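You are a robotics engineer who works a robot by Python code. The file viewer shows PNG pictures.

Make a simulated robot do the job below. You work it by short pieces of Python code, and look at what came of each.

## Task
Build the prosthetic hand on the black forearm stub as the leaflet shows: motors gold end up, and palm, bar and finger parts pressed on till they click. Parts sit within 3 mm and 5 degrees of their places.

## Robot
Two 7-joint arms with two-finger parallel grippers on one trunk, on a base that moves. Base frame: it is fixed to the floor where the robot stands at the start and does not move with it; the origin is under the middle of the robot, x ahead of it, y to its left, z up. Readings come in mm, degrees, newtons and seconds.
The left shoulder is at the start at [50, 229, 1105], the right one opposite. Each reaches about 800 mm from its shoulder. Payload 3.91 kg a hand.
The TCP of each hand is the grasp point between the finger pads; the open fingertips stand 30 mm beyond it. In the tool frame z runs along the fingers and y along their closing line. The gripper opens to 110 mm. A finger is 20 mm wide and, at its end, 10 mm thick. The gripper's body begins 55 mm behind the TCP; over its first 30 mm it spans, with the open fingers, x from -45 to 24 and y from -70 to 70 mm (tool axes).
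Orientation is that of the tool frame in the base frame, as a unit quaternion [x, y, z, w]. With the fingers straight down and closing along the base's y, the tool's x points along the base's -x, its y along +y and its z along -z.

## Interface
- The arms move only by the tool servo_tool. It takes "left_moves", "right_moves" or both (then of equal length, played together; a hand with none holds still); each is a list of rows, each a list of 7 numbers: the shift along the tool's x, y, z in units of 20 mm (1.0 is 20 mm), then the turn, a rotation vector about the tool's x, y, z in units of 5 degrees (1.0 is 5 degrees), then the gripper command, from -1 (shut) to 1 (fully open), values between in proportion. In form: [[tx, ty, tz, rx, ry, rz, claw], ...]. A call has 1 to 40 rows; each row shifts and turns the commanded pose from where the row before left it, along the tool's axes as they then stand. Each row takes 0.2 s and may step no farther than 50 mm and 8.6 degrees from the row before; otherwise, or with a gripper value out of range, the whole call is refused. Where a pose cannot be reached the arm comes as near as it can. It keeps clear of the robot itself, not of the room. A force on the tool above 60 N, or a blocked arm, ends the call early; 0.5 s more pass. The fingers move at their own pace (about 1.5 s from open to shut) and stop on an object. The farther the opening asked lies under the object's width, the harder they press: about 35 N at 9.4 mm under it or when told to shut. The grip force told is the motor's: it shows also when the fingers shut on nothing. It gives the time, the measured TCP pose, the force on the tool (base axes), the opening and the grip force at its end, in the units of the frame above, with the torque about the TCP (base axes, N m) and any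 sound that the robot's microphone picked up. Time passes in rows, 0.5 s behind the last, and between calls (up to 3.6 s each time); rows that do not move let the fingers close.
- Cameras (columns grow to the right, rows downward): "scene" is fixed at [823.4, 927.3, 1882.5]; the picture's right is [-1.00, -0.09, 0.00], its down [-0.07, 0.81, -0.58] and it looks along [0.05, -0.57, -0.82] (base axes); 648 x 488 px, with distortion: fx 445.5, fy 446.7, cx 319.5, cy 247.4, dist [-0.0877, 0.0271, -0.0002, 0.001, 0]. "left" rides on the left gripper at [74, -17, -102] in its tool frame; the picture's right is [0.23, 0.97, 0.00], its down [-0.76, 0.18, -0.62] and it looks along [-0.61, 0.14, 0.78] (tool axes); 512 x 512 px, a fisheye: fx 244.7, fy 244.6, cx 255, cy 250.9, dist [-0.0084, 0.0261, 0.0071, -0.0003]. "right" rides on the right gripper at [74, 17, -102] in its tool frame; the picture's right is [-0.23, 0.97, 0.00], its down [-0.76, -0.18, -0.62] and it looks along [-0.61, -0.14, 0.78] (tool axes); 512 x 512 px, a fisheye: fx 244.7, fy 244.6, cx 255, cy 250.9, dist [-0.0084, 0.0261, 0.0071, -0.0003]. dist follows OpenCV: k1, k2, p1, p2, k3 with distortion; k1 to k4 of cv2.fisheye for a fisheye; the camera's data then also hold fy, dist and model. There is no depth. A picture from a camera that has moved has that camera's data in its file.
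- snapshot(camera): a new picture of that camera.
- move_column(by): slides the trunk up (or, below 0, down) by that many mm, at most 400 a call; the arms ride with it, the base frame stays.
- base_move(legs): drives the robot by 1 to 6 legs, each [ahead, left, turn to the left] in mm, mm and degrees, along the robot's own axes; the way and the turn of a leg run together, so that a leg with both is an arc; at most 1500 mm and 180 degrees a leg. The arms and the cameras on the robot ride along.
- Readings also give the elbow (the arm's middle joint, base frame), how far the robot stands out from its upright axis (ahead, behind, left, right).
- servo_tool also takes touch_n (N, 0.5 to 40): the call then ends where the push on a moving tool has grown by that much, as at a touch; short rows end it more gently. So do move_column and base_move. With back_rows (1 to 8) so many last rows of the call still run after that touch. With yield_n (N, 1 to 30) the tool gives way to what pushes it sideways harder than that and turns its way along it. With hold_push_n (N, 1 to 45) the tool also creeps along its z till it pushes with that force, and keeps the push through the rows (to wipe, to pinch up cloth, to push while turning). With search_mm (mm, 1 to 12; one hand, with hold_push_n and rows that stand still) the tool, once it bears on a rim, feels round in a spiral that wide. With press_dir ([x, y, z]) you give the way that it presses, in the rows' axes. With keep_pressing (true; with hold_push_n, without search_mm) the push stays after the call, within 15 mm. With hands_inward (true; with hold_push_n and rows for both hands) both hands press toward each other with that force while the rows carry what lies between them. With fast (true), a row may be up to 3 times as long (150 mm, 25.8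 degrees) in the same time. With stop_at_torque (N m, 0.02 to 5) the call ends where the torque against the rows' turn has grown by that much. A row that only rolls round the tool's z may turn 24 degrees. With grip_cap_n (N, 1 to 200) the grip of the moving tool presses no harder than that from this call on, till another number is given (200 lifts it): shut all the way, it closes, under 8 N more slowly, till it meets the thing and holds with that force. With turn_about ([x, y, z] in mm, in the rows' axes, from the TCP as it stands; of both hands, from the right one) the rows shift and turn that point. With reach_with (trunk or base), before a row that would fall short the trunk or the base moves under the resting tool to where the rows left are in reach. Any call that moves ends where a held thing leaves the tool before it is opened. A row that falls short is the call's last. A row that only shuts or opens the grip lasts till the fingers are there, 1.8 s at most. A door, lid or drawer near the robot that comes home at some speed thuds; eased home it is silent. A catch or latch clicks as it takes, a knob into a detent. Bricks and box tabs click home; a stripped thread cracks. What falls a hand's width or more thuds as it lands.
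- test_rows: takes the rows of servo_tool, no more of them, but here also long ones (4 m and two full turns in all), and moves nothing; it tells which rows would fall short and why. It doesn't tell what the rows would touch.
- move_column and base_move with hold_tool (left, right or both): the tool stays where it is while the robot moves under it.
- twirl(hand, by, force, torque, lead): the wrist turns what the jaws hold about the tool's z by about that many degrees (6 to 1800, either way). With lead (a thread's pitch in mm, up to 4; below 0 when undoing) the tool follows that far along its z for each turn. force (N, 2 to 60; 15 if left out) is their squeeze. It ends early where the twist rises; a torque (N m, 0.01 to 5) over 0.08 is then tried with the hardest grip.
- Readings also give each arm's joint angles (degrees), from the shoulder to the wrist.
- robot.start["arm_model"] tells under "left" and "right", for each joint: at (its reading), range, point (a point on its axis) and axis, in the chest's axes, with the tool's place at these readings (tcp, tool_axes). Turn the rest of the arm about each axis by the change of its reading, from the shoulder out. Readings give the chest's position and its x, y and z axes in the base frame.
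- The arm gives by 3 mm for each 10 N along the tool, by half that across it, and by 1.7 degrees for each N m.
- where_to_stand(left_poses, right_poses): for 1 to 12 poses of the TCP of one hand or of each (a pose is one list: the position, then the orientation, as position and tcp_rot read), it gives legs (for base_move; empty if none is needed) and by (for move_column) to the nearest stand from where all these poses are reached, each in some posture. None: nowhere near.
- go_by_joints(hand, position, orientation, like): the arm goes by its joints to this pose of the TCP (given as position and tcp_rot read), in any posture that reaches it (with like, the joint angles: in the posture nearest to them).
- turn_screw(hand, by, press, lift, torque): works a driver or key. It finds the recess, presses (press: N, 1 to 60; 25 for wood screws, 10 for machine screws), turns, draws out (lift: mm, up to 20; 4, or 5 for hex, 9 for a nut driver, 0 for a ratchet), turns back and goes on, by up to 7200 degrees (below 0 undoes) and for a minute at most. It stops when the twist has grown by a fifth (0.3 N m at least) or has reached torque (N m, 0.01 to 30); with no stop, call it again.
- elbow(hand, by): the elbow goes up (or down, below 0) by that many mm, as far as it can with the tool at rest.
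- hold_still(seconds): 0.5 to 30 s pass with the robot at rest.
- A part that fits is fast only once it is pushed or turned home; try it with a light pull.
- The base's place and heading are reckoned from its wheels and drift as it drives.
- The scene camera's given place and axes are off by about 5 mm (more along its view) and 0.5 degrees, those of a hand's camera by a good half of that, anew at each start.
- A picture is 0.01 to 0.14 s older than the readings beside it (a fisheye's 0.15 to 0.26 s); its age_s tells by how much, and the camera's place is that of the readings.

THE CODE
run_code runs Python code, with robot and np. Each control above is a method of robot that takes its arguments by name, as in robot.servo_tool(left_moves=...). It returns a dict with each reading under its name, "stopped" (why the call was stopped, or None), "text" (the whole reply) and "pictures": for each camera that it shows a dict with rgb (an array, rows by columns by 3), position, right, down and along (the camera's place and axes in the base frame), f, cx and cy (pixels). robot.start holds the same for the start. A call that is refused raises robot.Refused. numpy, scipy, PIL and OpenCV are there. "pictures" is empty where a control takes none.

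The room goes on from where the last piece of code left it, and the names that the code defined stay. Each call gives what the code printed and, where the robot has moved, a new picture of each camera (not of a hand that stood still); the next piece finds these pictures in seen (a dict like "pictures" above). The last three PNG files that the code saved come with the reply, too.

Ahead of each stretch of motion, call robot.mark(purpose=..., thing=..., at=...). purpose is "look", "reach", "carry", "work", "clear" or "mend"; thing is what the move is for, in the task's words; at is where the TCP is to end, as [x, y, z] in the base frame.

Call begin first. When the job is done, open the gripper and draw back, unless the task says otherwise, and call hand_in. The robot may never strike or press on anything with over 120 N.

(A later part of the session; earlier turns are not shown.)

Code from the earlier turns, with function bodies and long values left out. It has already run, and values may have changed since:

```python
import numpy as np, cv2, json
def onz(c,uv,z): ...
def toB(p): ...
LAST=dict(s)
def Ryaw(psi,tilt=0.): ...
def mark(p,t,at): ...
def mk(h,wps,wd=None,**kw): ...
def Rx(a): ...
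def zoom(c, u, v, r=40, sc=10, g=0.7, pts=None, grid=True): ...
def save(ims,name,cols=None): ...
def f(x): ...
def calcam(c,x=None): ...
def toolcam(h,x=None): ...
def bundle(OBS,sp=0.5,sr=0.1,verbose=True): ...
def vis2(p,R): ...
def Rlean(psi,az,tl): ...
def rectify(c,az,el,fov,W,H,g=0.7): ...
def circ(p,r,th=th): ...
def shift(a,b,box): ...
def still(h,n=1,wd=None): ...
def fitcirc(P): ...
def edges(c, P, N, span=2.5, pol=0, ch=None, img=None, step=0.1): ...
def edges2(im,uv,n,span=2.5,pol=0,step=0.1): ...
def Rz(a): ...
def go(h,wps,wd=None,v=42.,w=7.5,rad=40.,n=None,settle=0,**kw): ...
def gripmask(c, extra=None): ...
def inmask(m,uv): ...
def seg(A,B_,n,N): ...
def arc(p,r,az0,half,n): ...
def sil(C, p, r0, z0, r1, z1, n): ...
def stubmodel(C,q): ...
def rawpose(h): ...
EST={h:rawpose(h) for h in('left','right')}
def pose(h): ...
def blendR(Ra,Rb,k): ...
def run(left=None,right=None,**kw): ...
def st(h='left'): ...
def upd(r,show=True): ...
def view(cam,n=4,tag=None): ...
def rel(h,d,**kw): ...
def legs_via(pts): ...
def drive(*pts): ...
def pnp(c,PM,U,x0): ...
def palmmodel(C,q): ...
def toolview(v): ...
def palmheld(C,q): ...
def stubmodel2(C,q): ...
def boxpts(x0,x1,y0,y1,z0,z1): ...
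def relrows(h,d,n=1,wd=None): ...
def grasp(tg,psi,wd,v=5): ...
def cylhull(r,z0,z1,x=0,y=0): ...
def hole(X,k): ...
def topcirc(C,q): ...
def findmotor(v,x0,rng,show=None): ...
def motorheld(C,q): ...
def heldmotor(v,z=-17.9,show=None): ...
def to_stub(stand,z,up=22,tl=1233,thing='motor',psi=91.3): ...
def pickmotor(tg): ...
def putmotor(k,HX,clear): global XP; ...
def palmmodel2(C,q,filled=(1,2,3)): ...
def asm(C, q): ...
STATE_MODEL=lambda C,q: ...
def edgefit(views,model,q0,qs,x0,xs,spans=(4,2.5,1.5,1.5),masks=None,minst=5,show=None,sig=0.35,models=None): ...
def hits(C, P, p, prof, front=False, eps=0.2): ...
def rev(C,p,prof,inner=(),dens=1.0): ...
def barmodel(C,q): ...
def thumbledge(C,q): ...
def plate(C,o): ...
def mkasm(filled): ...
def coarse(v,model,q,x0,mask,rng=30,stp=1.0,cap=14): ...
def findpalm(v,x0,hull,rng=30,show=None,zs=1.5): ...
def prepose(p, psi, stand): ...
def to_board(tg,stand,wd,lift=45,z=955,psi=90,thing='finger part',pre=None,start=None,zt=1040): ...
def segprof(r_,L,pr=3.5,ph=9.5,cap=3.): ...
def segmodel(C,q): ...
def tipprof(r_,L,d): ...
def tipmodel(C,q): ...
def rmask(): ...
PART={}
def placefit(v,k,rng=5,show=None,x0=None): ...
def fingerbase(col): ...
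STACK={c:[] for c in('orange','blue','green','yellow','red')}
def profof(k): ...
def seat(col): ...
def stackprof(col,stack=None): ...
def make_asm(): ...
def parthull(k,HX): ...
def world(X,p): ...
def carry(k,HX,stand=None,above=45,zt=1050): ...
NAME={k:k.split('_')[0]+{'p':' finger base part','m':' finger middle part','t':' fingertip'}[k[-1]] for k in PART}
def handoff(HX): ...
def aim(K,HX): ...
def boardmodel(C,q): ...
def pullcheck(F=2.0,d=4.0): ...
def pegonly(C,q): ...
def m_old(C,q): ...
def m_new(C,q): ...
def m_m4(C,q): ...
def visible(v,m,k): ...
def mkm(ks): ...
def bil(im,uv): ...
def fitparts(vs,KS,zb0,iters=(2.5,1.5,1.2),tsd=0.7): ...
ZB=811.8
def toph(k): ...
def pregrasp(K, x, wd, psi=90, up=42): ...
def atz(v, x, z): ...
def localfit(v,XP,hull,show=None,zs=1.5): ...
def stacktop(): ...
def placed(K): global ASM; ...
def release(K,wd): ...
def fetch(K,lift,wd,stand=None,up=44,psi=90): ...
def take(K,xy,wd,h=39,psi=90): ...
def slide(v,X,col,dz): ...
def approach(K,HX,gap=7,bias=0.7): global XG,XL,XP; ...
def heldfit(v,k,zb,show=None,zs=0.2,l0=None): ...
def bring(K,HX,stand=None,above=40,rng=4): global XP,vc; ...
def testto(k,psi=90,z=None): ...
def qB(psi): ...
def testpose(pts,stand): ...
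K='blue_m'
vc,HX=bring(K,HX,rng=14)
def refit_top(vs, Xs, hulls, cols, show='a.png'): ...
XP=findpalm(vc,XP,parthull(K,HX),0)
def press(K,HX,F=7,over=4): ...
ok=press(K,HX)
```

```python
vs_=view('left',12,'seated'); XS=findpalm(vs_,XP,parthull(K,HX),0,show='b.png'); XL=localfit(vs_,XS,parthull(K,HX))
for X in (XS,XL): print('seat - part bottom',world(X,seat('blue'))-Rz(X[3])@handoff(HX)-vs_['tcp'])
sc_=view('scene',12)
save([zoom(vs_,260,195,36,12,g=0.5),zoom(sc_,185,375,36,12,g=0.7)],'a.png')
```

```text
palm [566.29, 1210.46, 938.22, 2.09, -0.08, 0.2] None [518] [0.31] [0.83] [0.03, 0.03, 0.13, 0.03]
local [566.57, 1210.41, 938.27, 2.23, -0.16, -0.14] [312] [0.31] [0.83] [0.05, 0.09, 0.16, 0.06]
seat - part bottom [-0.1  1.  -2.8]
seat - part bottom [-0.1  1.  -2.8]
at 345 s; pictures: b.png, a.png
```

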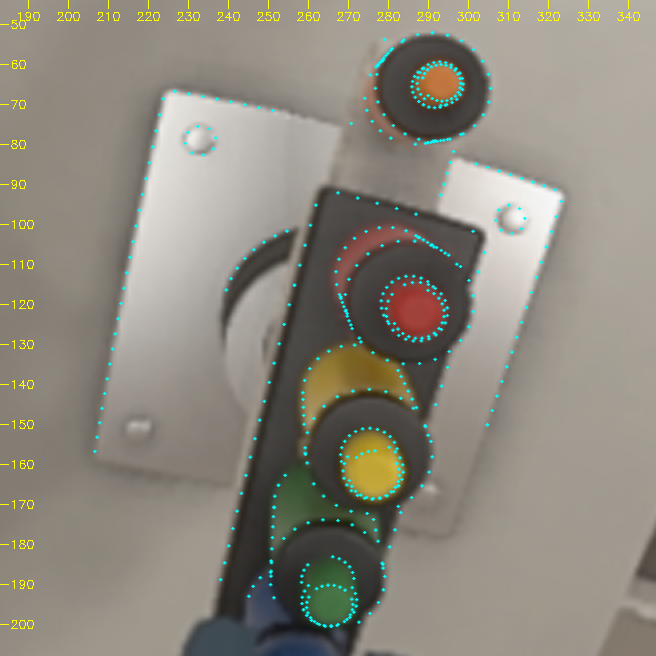

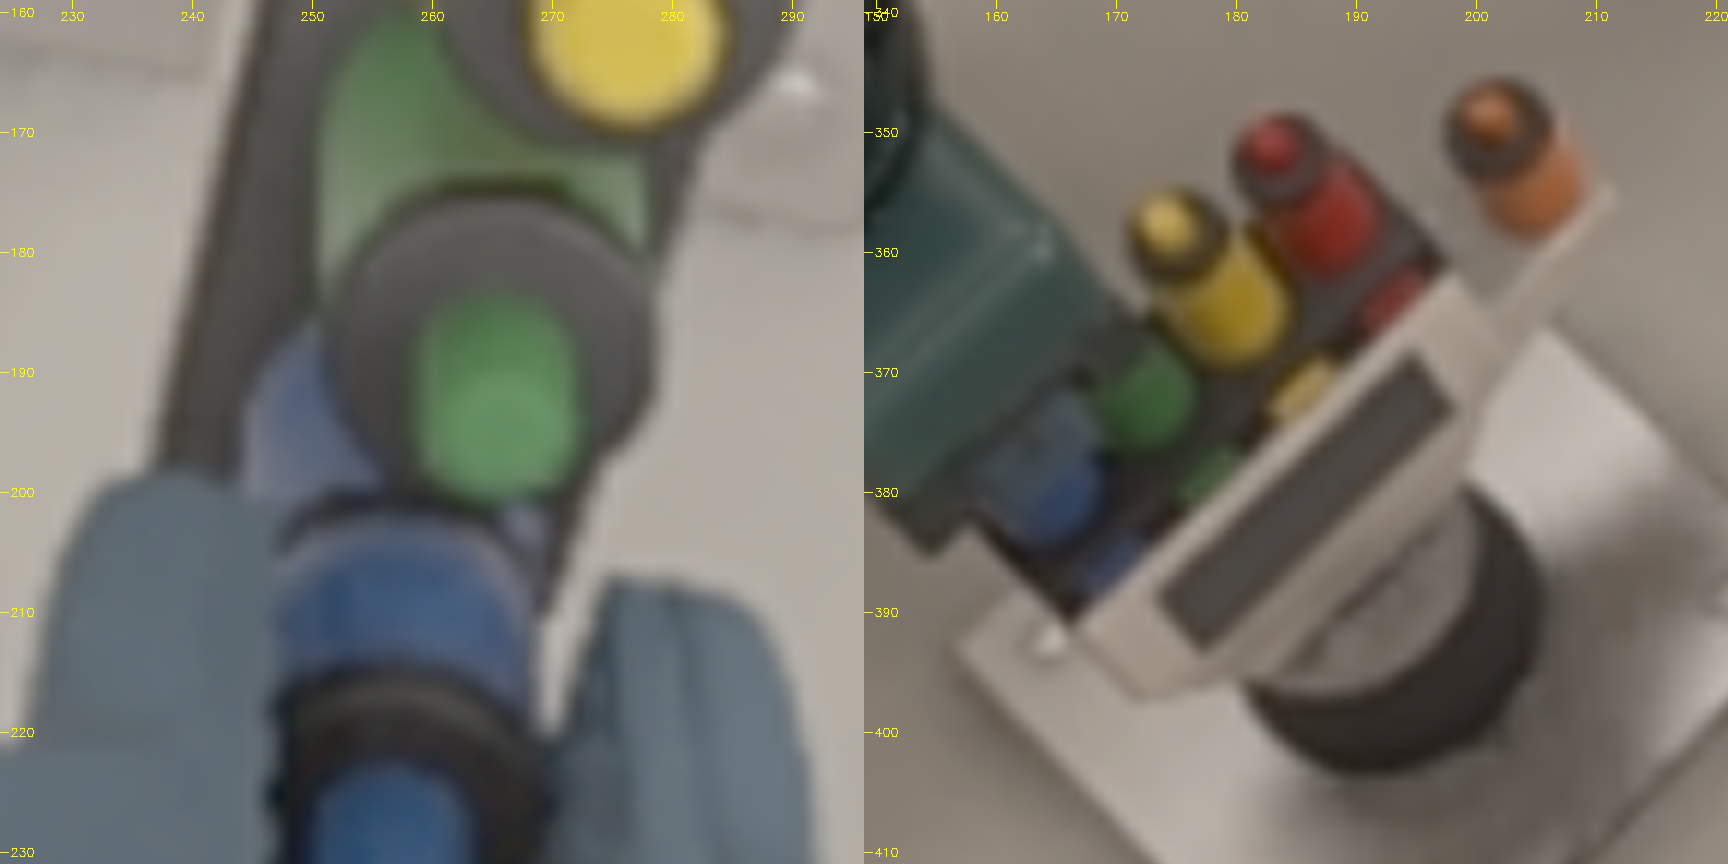

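```python
placed(K)
for k in ['green_m','red_t']:
    print(k,testto(k,z=848))
PART['tmp']=dict(pos=PART['green_m']['pos']+[5,-7]); print(testto('tmp',z=848)); PART['tmp']['pos']=PART['green_m']['pos']+[10,-14]; print(testto('tmp',z=848)); del PART['tmp']
```

```text
green_m ('left hand would fall short: row 31 (row 31: joint 4 at its end (1 is at the shoulder); short by 8.0 mm and 0.0 degrees; the last pose is in reach with the trunk moved by -50.0 mm; with reach_with the robot looks for a place from which the rows are in reach)', 31)
red_t ('every row is in reach', 30)
('left hand would fall short: row 30, 31 (row 30: the arm is stretched; short by 15.0 mm and 0.0 degrees; the last pose is in reach with the trunk moved by -50.0 mm; with reach_with the robot looks for a place from which the rows are in reach)', 31)
('left hand would fall short: row 30, 31, 32 (row 30: the arm is stretched; short by 7.0 mm and 0.0 degrees; the last pose is in reach with the trunk moved by -100.0 mm; with reach_with the robot looks for a place from which the rows are in reach)', 32)
at 345 s; pictures: scene
```

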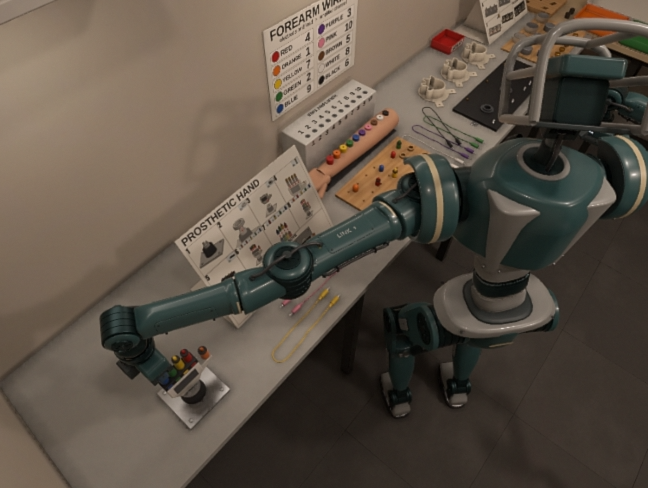

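```python
print('right',rawpose('right')[0],toB(LAST['right_elbow']) if 'right_elbow' in LAST else [k for k in LAST if 'elbow' in k])
def column(by,**kw):
    z0=LAST['chest position'][2]; r=upd(robot.move_column(by=by,**kw)); dz=LAST['chest position'][2]-z0
    for hd in('left','right'):
        p,R=EST[hd]; pr,Rr=rawpose(hd); p=p+[0,0,dz]; EST[hd]=(p+0.35*(pr-p),blendR(R,Rr,0.25))
    print('column',round(dz,1),r['stopped']); st(); return r
def fetch(K,lift,wd,up=44,psi=90,col=0):
    p,R=pose('left'); xy=PART[K]['pos']; end=np.array([xy[0],xy[1],ZB+toph(K)+up-col]); ps=psi
    zt=max(p[2]+lift+22,1045)
    mark('reach',NAME[K],[xy[0],xy[1],ZB+39])
    wps=[(p+[0,0,lift+20]+[0,-4,0],None),([p[0]+30,p[1]-150,zt],None),([665,790,max(1045,zt-25)],None)]
    wps+=[([min(end[0],675),max(end[1]+40,min(560,end[1]+130)),1015],Ryaw(ps)),(end+[0,0,40 if col==0 else 12],Ryaw(ps)),(end,Ryaw(ps))]
    s0=(p+[0,0,lift-8],R); r1=mk('left',[(s0[0],None)],v=16)
    rows=r1+mk('left',wps,wd,rad=80,start=s0)+(still('left',2,wd) if col==0 else [])
    print('rows',len(rows))
    t=robot.test_rows(left_moves=rows[:40])['text']
    if 'short' in t: raise RuntimeError(t)
    run(rows[:40]); 
    if len(rows)>40 and LAST['stopped'] is None: run(rows[40:])
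    st()
    if LAST['stopped']: raise RuntimeError('stopped')
    if col: column(col)
    v=view('left',8,'pregrasp'); x=placefit(v,K,12,'a.png'); xy=atz(v,x,ZB+0.3); print('part',xy,'off',xy-pose('left')[0][:2]); return v,xy
```

```text
right [ 209.2   64.9 1040.5] [ -91.    52.4 1198.7]
at 345 s; pictures: none, as the robot has not moved
```

```python
lift=release(K,28); K='green_m'
vp,xy=fetch(K,lift,28,col=-60)
```

```text
>> stops so far: 2, the hardest at 64 N
open 28.0 lift 25.5
rows 32
>> stops so far: 2, the hardest at 64 N
left read [721.6 182.2 946.3] est [720.4 181.4 947.1] yaw 90.3 zax [-0.1  0.5] F [ 0.4 -0.7  0.3] T [ 12. -16. -40.] w 28.0 g 0.1
   q [81.9, -0.3, -83.6, 32.3, -99.9, 87.0, -19.1] base [191.5 514.3 -38.5] chest z 1198.5 t 352.6
>> stops so far: 2, the hardest at 64 N
column -58.2 None
left read [721.1 183.  887.6] est [720.6 182.  888.5] yaw 90.3 zax [0.2 0.3] F [0.3 0.1 1.4] T [ 22.   3. -30.] w 28.0 g 0.1
   q [81.8, 0.2, -83.9, 32.9, -99.6, 86.7, -18.8] base [191.5 514.3 -38.5] chest z 1140.3 t 353.9
green_m [719.77, 181.42, 812.27] (9.3, 5.3) [96] [0.21] [0.91]
part [719.7 181.5] off [-0.9 -0.5]
at 354 s; pictures: scene, right, left, a.png
```

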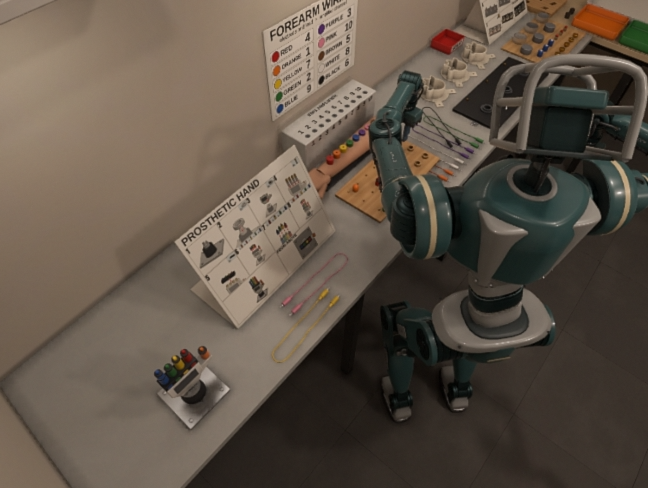

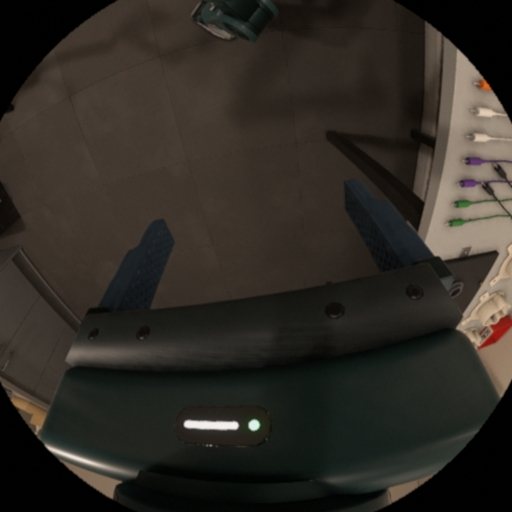

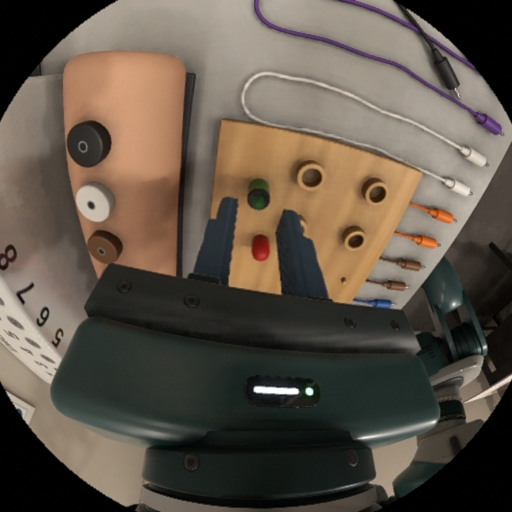

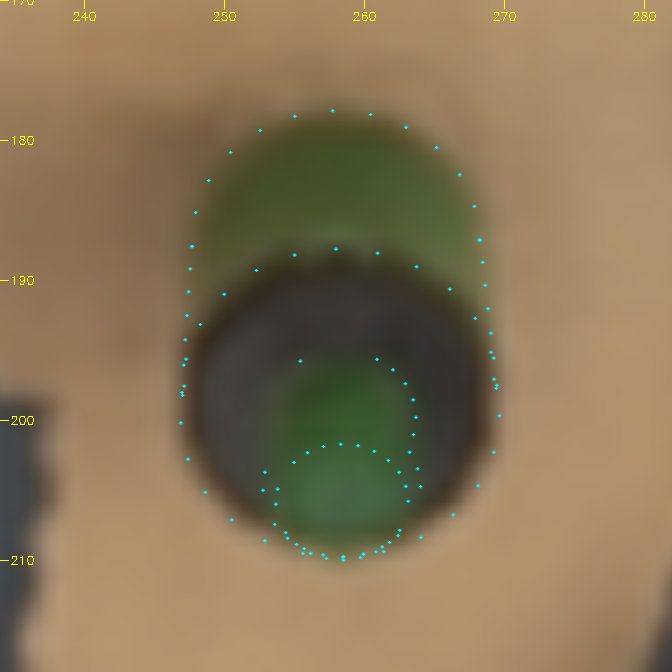

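```python
print(onz(calcam(vp),np.array([310,177.]),ZB+12)[:2]-xy)
print(robot.test_rows(left_moves=mk('left',[([xy[0],xy[1],ZB+38],None)],v=5))['text'])
vg,HX=take(K,xy,28,h=38)
```

```text
[-34.1 -23. ]
every row is in reach
>> stops so far: 2, the hardest at 64 N
left read [721.3 182.2 847.8] est [720.3 181.7 849.1] yaw 90.2 zax [0. 0.] F [ 0.5 -0.   0.4] T [ 12. -16. -50.] w 28.0 g 0.1
   q [78.4, -1.8, -84.9, 28.7, -100.4, 82.4, -20.9] base [191.5 514.3 -38.5] chest z 1140.3 t 356.3
>> stops so far: 2, the hardest at 64 N
left read [721.2 182.2 847.7] est [720.4 181.8 849. ] yaw 90.2 zax [ 0.1 -0.1] F [ 0.9 -0.  -0.5] T [-8. -6. 20.] w 15.6 g 34.8
   q [78.3, -1.8, -84.9, 28.7, -100.4, 82.4, -20.9] base [191.5 514.3 -38.5] chest z 1140.3 t 357.1
zb -36.53
held [-0.26, 0.19, -36.54, 0.0, 0.05, 0.24] L 22.58 [65] [0.29] [0.8] [0.12, 0.16, 0.19, 0.0, 0.35, 0.23]
at 357 s; pictures: scene, left, a.png
```

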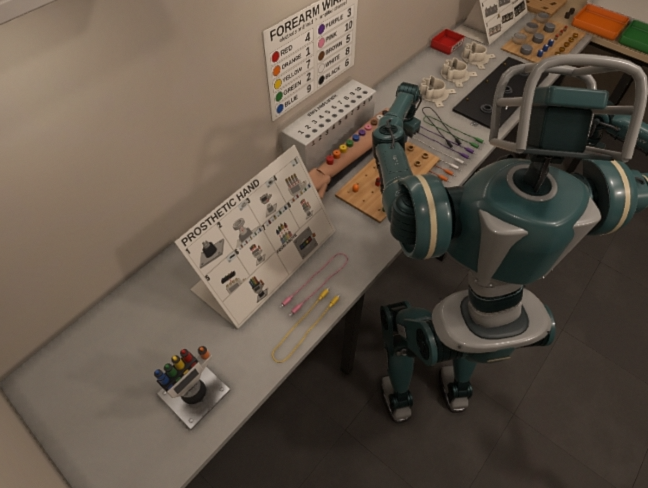

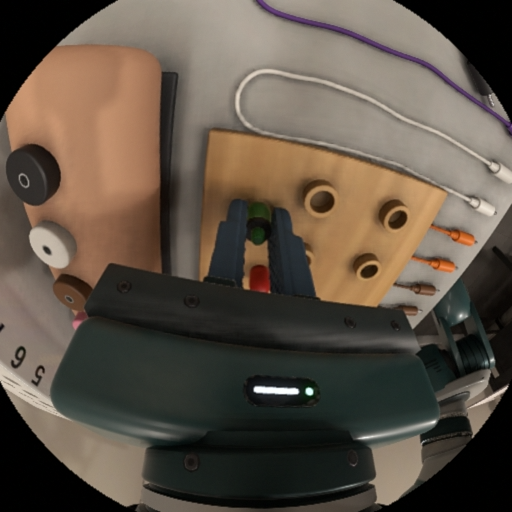

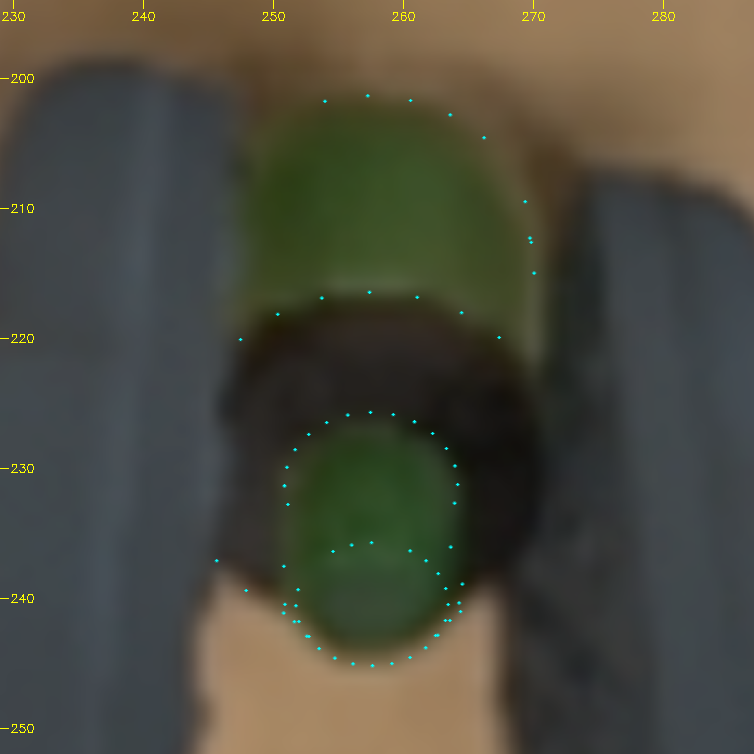

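```python
def carry(k,HX,stand=None,above=45,zt=1050,col=0):
    c_=k.split('_')[0]; tg=world(XP*[1,1,1,1,0,0],seat(c_)); zend=tg[2]+9.5+above-HX[2]
    psi=90+XP[3]; end=np.r_[(tg-Rz(XP[3])@handoff(HX))[:2],zend]; zt=max(zt,zend+6)
    mark('carry',NAME[k],tg-[0,0,HX[2]])
    if col: column(col)
    p,R=pose('left')
    if col: r1=[]; s0=(p,R); wps=[(p+[-5,12,45],None)]
    else: r1=mk('left',[(p+[0,0,30],None)],v=12); s0=(p+[0,0,30],R); wps=[(p+[0,0,85],None)]
    wps+=[([min(p[0],665),min(p[1]+230,620),max(1015,zt-40)],None),([660,790,zt],None),([end[0]+35,end[1]-150,zt],Ryaw(psi)),(end,Ryaw(psi))]
    rows=r1+mk('left',wps,rad=100,start=s0)+still('left',2)
    t=robot.test_rows(left_moves=rows)['text']
    if 'short' in t: raise RuntimeError(t)
    run(rows); st()
    return view('left',6,'stub')
def bring(K,HX,above=36,rng=6,col=0):
    global XP,vc
    zt=max(1050,stacktop()+14-HX[2]); zs=world(XP,seat(K.split('_')[0]))[2]
    vc=carry(K,HX,above=above,zt=zt,col=col)
    if LAST['stopped']: raise RuntimeError('stopped')
    X=findpalm(vc,XP,parthull(K,HX),rng,show='b.png'); H2=heldfit(vc,K,HX[2])
    if np.linalg.norm(X[:2]-XP[:2])>rng+1 or np.linalg.norm(H2[:2]-HX[:2])>1.2: raise RuntimeError('look first')
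    XP=slide(vc,X,K.split('_')[0],2.0); return vc,(HX+H2)/2
vc,HX=bring(K,HX,col=60)
print(aim(K,HX)-pose('left')[0])
```

```text
>> stops so far: 2, the hardest at 64 N
column 59.5 None
left read [720.9 181.6 906.5] est [720.6 181.7 907.8] yaw 90.2 zax [ 0.1 -0.1] F [1.2 1.  0.3] T [-33. -23.   0.] w 15.6 g 35.6
   q [78.5, -1.7, -85.0, 28.9, -100.3, 82.5, -20.8] base [191.5 514.3 -38.5] chest z 1199.8 t 358.4
>> stops so far: 2, the hardest at 64 N
left read [ 566.5 1221.6 1073.5] est [ 566.  1220.7 1074.7] yaw 92.1 zax [ 0.2 -0.1] F [0.1 0.7 0.6] T [-57. -41. -20.] w 15.6 g 35.1
   q [81.1, 127.6, -79.9, 35.9, -89.1, 96.2, -140.7] base [191.5 514.3 -38.5] chest z 1200.5 t 364.9
palm [564.3, 1210.53, 938.81, 2.52, 0.02, 0.08] (8.6, 5.3) [527] [0.29] [0.86] [0.03, 0.04, 0.19, 0.04]
held [-0.09, 0.15, -36.58, 0.0, 0.06, 0.04] L 22.67 [63] [0.3] [0.78] [0.1, 0.16, 0.19, 0.0, 0.38, 0.2]
[ -0.9  -0.2 -43.4]
at 365 s; pictures: scene, right, left, b.png
```

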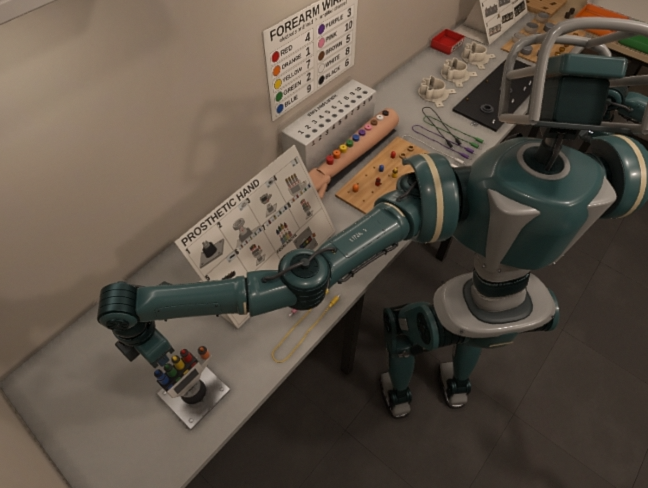

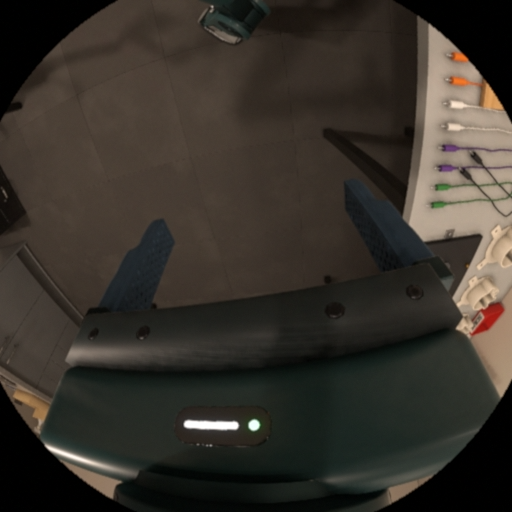

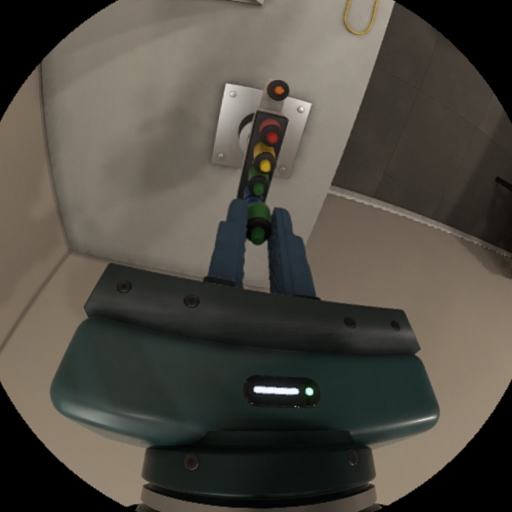

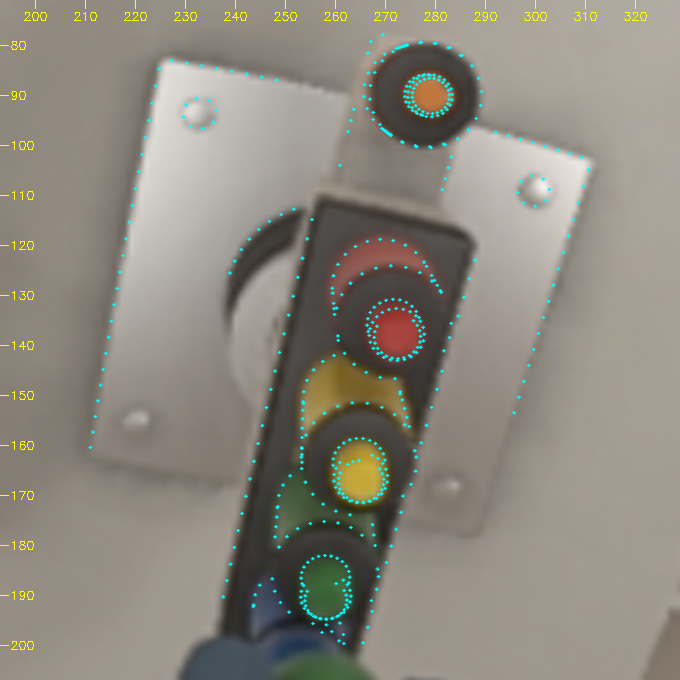

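```python
va,d=approach(K,HX,gap=6.5,bias=2.0)
```

```text
>> stops so far: 2, the hardest at 64 N
left read [ 566.2 1221.3 1045. ] est [ 565.5 1220.8 1046.5] yaw 92.5 zax [ 0.1 -0.1] F [0.1 0.2 0.1] T [ 34. -13.  30.] w 15.6 g 35.2
   q [85.3, 128.0, -84.3, 37.4, -89.7, 93.6, -139.5] base [191.5 514.3 -38.5] chest z 1200.5 t 366.3
palm [563.98, 1210.22, 938.48, 2.32, 0.03, 0.15] (7.8, 0) [450] [0.29] [0.85] [0.03, 0.03, 0.18, 0.04]
local [564.15, 1210.05, 938.76, 2.46, -0.06, -0.07] [247] [0.24] [0.86] [0.06, 0.11, 0.28, 0.09]
seat local/global [ 564.7 1220.1  994.6] [ 564.8 1220.   994.6]
corr [ -0.6  -0.9 -15.3]
at 366 s; pictures: scene, left, a.png
```

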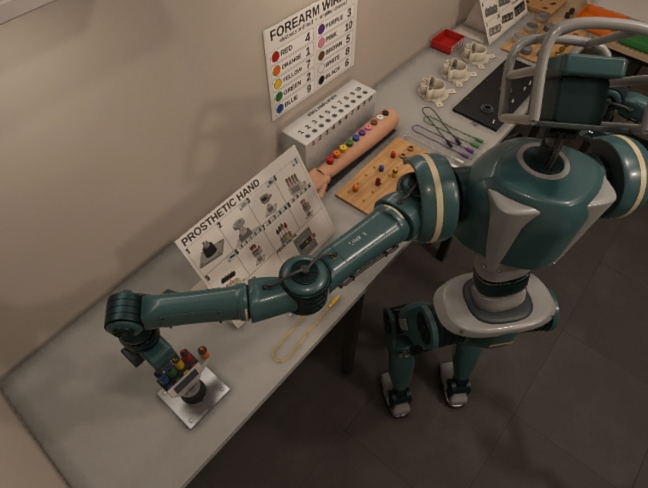

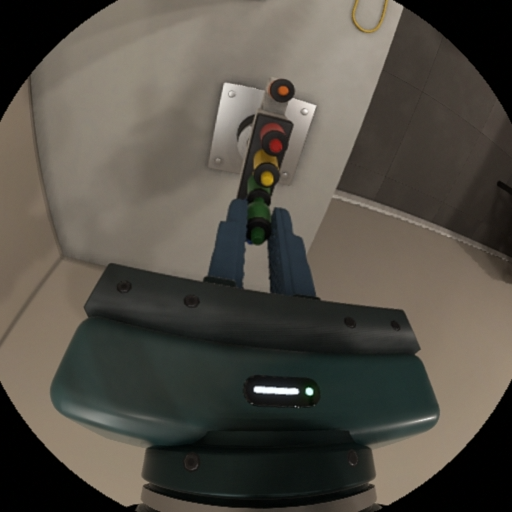

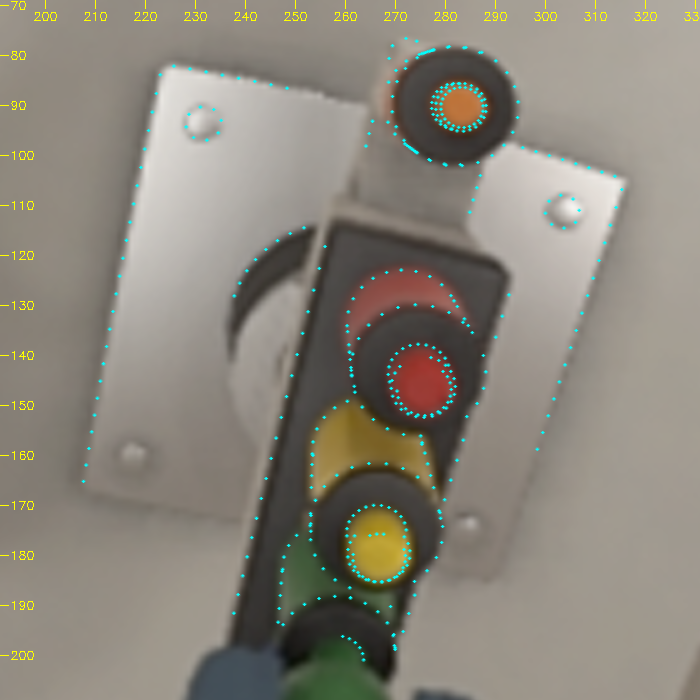

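```python
ok=press(K,HX,over=5); print('snap',ok)
if ok: held=pullcheck()
```

```text
>> heard: snap | stops so far: 2, the hardest at 64 N | stopped in row 9 (left hand): the force on the tool changed by as much as was asked; the commanded pose now lies on the row's line, as far along as the tool got
left read [ 566.5 1219.3 1029.7] est [ 566.5 1219.3 1029.7] yaw 92.5 zax [ 0.1 -0.1] F [-0.1  0.9  1. ] T [36.  1. 50.] w 15.6 g 35.2
   q [88.8, 128.3, -85.3, 38.3, -92.3, 92.9, -139.2] base [191.5 514.3 -38.5] chest z 1199.7 t 368.6
height over seat -1.5
snap True
>> stops so far: 2, the hardest at 64 N | stopped in row 5 (left hand): the force on the tool changed by as much as was asked; the commanded pose now lies on the row's line, as far along as the tool got
pull: F before [-0.1  0.9  1. ] after [-0.3  0.2  0. ] dz read 0.0 holds
at 370 s; pictures: scene, left
```

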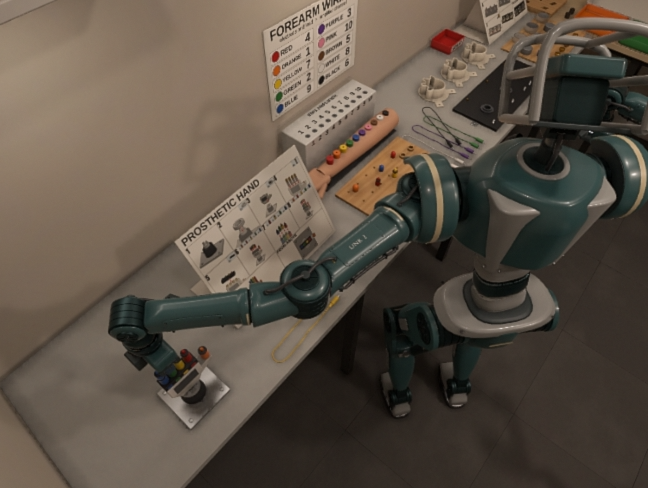

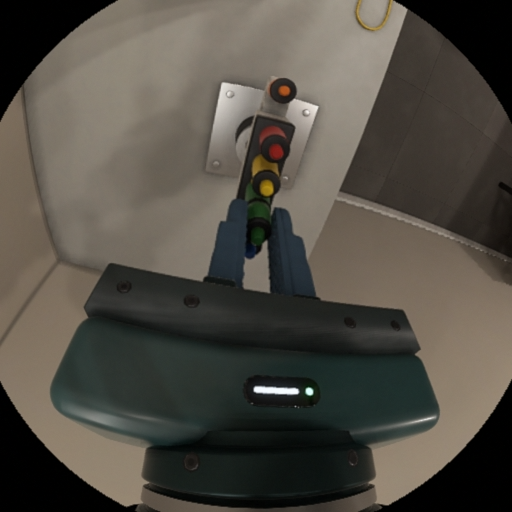

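```python
placed(K); lift=release(K,28); K='yellow_m'
vp,xy=fetch(K,lift,28)
```

```text
>> stops so far: 2, the hardest at 64 N
open 28.0 lift 34.7
rows 31
>> stops so far: 2, the hardest at 64 N
left read [642.9 301.  890.5] est [645.6 302.  890.2] yaw 89.9 zax [-0.1 -0.1] F [-0.5  0.4  0.3] T [ 13.  34. -10.] w 28.0 g 0.0
   q [72.0, 28.6, -86.1, 88.7, -105.7, 84.7, 8.4] base [191.5 514.3 -38.5] chest z 1198.9 t 377.3
yellow_m [648.63, 305.76, 809.66] (8.8, 5.3) [88] [0.28] [0.91]
part [648.9 304.6] off [3.2 2.6]
at 377 s; pictures: scene, left, a.png
```

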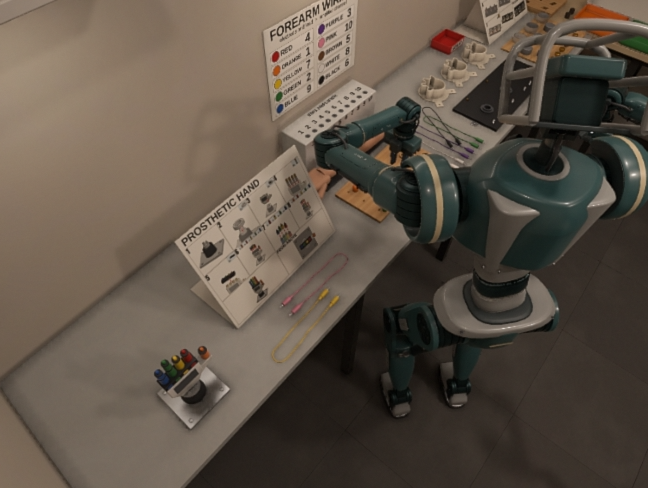

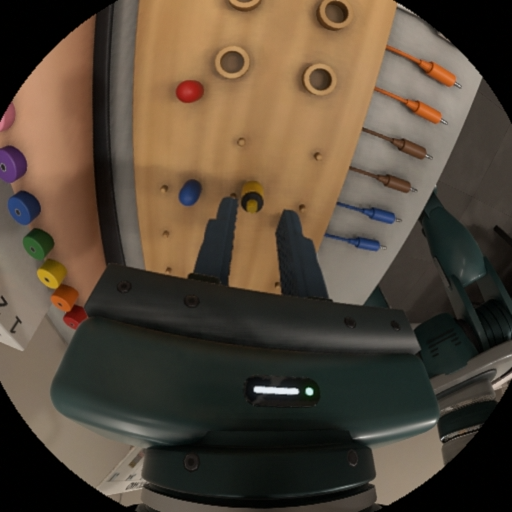

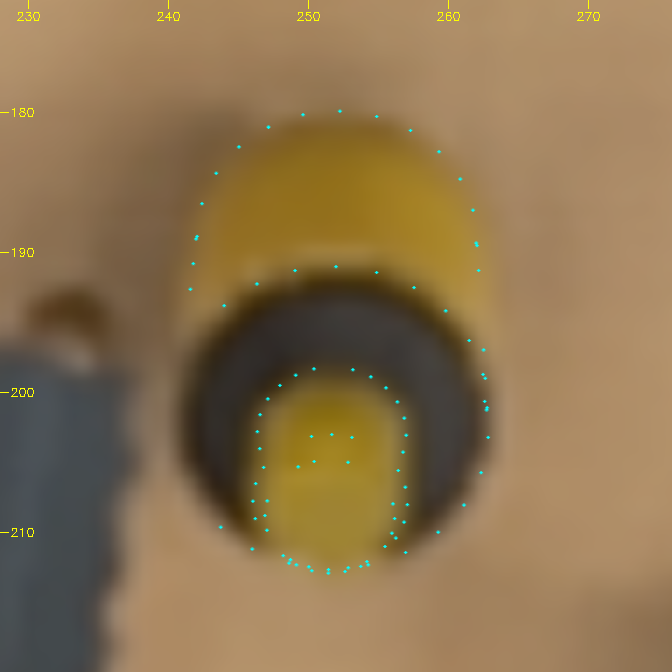

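```python
vg,HX=take(K,xy+[0,0.3],28,h=39)
```

```text
>> stops so far: 2, the hardest at 64 N
left read [647.4 305.8 852.8] est [648.3 305.2 851.5] yaw 89.9 zax [-0.1 -0.1] F [0.4 0.  0.2] T [-20.  10.   0.] w 28.0 g 0.0
   q [68.7, 28.2, -87.8, 85.3, -108.2, 80.6, 6.5] base [191.5 514.3 -38.5] chest z 1198.9 t 379.6
>> stops so far: 2, the hardest at 64 N
left read [647.4 305.8 852.8] est [648.2 305.3 851.6] yaw 89.9 zax [-0.1 -0.1] F [ 0.2 -0.2 -0.5] T [ 8.  6. 20.] w 15.8 g 34.9
   q [68.7, 28.2, -87.8, 85.3, -108.2, 80.6, 6.5] base [191.5 514.3 -38.5] chest z 1198.9 t 380.4
zb -40.41
held [-0.2, -0.96, -40.5, 0.0, 0.36, 0.26] L 24.83 [67] [0.37] [0.85] [0.1, 0.15, 0.19, 0.0, 0.35, 0.19]
at 380 s; pictures: scene, left, a.png
```

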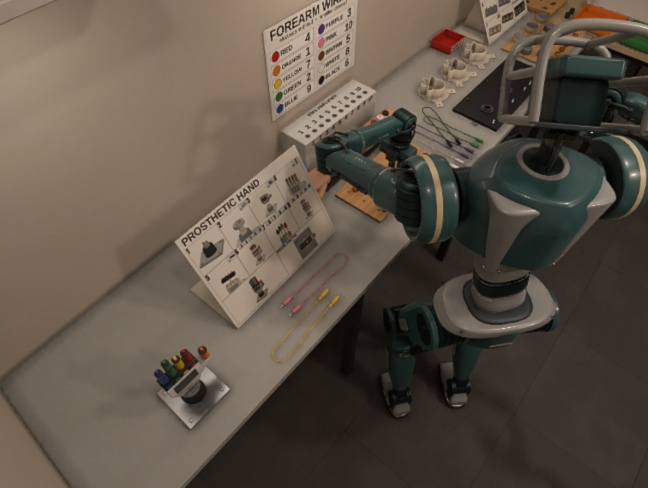

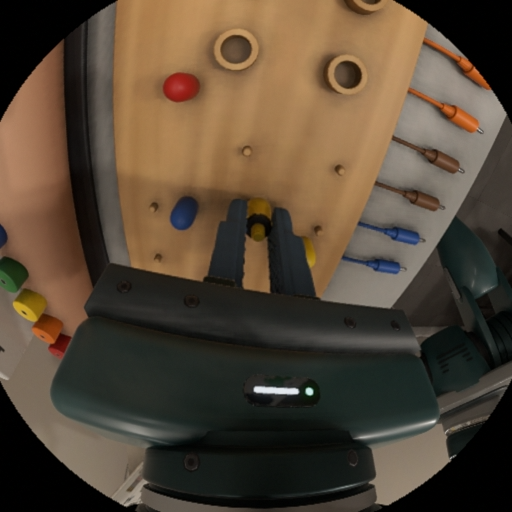

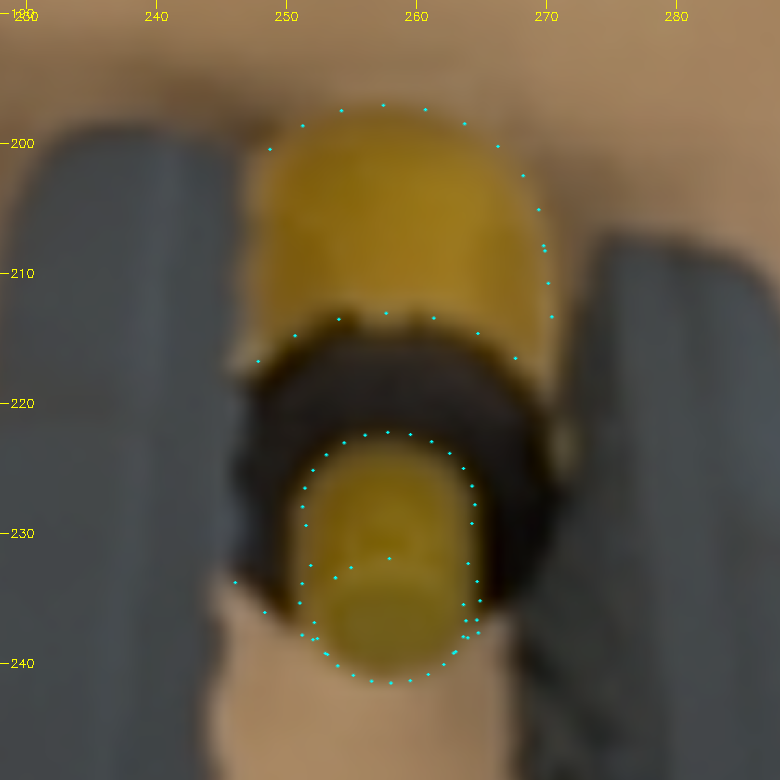

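```python
vc,HX=bring(K,HX)
print(aim(K,HX)-pose('left')[0])
va,d=approach(K,HX,gap=6.5,bias=1.8)
```

```text
>> stops so far: 2, the hardest at 64 N
left read [ 565.3 1199.4 1083.1] est [ 565.5 1199.1 1084. ] yaw 92.6 zax [0. 0.] F [0.4 0.1 0.3] T [ 36.   1. -10.] w 15.8 g 34.3
   q [82.5, 133.0, -78.6, 48.4, -90.1, 97.7, -133.4] base [191.5 514.3 -38.5] chest z 1202.9 t 386.7
palm [566.89, 1209.72, 939.1, 2.5, 0.14, 0.07] (7.3, 4.8) [456] [0.28] [0.83] [0.04, 0.06, 0.27, 0.05]
held [0.11, -0.74, -40.61, 0.0, 0.34, -0.06] L 24.85 [70] [0.4] [0.81] [0.1, 0.16, 0.19, 0.0, 0.37, 0.2]
[  2.8  -0.5 -44.7]
>> stops so far: 2, the hardest at 64 N
left read [ 567.5 1198.8 1055.3] est [ 568.  1198.7 1055.3] yaw 92.6 zax [0. 0.] F [ 0.3  0.1 -0.1] T [  1. -36.  10.] w 15.8 g 35.0
   q [86.8, 132.9, -81.9, 49.5, -92.1, 95.7, -132.5] base [191.5 514.3 -38.5] chest z 1202.5 t 388.0
palm [565.35, 1209.0, 938.23, 2.49, -0.02, 0.09] (6.4, 0) [382] [0.3] [0.85] [0.05, 0.05, 0.27, 0.05]
local [565.55, 1208.75, 939.19, 2.49, -0.04, -0.03] [173] [0.28] [0.92] [0.09, 0.14, 0.42, 0.12]
seat local/global [ 566.8 1196.9  998.7] [ 566.9 1196.7  998.7]
corr [ -1.1  -1.  -16.1]
at 388 s; pictures: scene, left, b.png, a.png
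```

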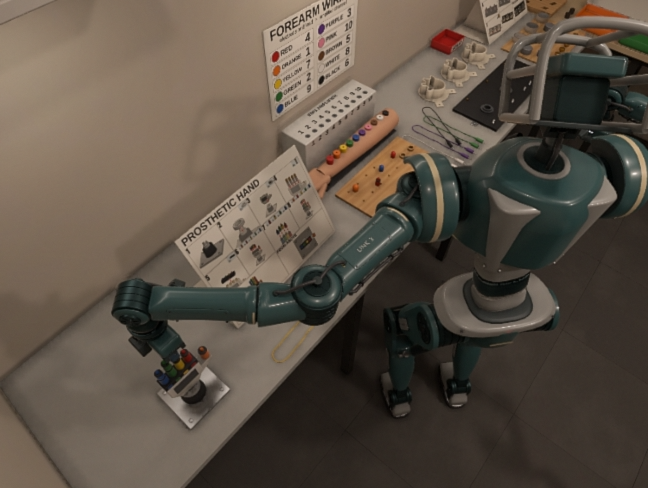

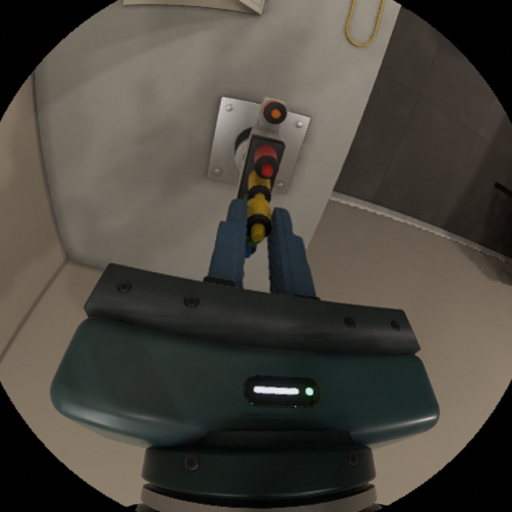

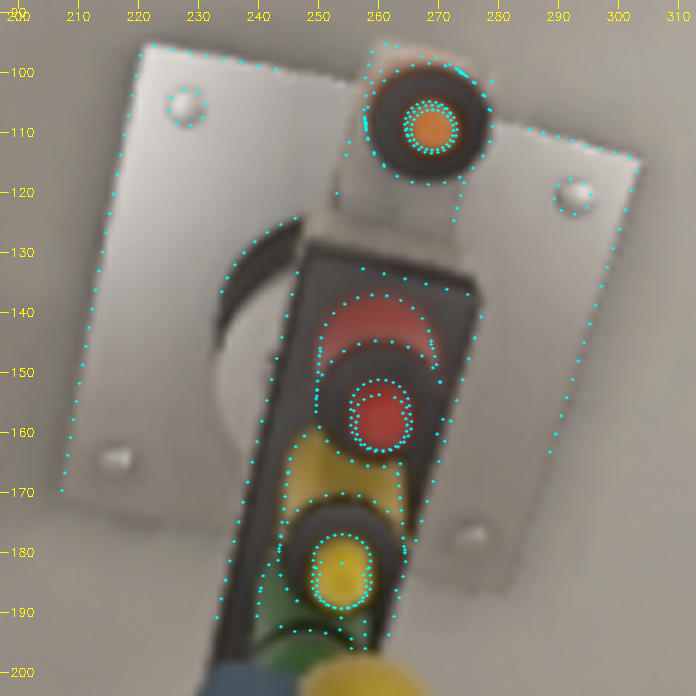

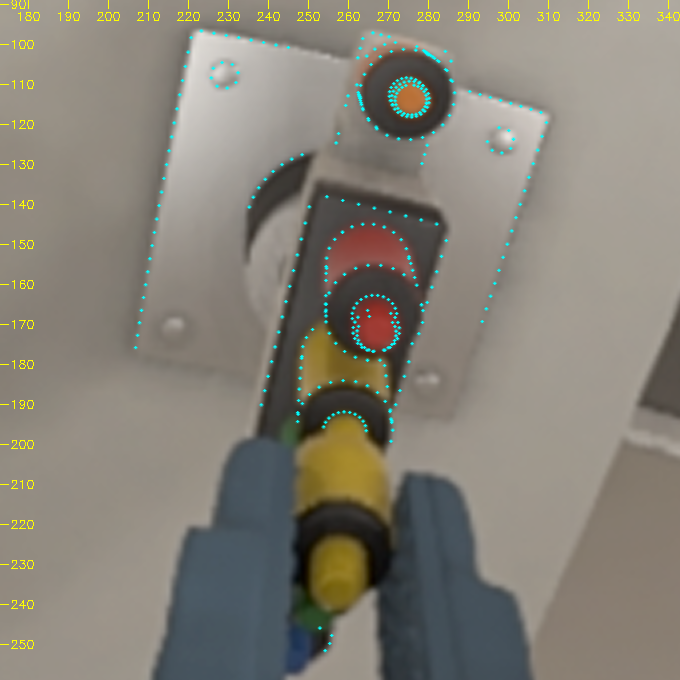

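```python
ok=press(K,HX,over=5); print('snap',ok)
if ok: held=pullcheck()
```

```text
>> stops so far: 2, the hardest at 64 N | stopped in row 7 (left hand): the force on the tool changed by as much as was asked; the commanded pose now lies on the row's line, as far along as the tool got
left read [ 566.8 1199.  1044.8] est [ 566.8 1199.  1044.8] yaw 92.6 zax [-0.1  0.1] F [-1.7  0.7 -1. ] T [ 16.  98. -30.] w 15.8 g 34.9
   q [87.8, 133.1, -83.5, 50.0, -92.2, 94.7, -132.2] base [191.5 514.3 -38.5] chest z 1202.1 t 389.9
height over seat 5.6
snap False
at 390 s; pictures: scene, left
```

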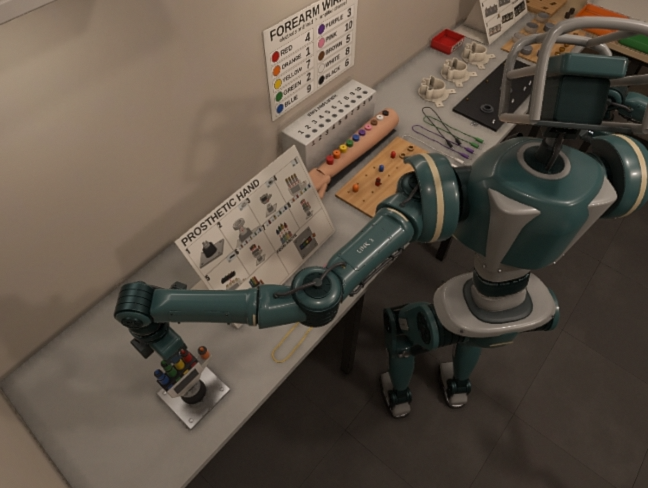

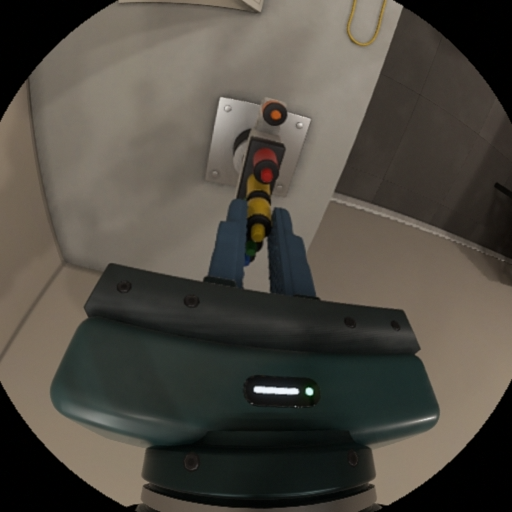

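```python
v=view('left',10,'stop'); XS=findpalm(v,XP,parthull(K,HX),0); XL=localfit(v,XS,parthull(K,HX)); H2=heldfit(v,K,HX[2],l0=HX[1])
for X in (XS,XL): print('seat - part bottom',world(X,seat('yellow'))-Rz(X[3])@handoff(HX)-v['tcp'])
save([zoom(v,260,200,36,12,g=0.6),zoom(va,260,200,36,12,g=0.6)],'a.png')
```

```text
palm [565.0, 1209.38, 938.21, 2.49, 0.06, 0.01] None [364] [0.29] [0.85] [0.05, 0.05, 0.25, 0.05]
local [565.21, 1209.04, 939.05, 2.47, -0.01, -0.06] [161] [0.23] [0.9] [0.08, 0.13, 0.36, 0.1]
held [0.0, -1.2, -40.52, 0.0, -0.62, 0.05] L 25.36 [73] [0.26] [0.75] [0.09, 0.14, 0.19, 0.0, 0.36, 0.18]
seat - part bottom [-0.7  0.1 -8.4]
seat - part bottom [-0.6 -0.1 -7.5]
at 390 s; pictures: a.png
```

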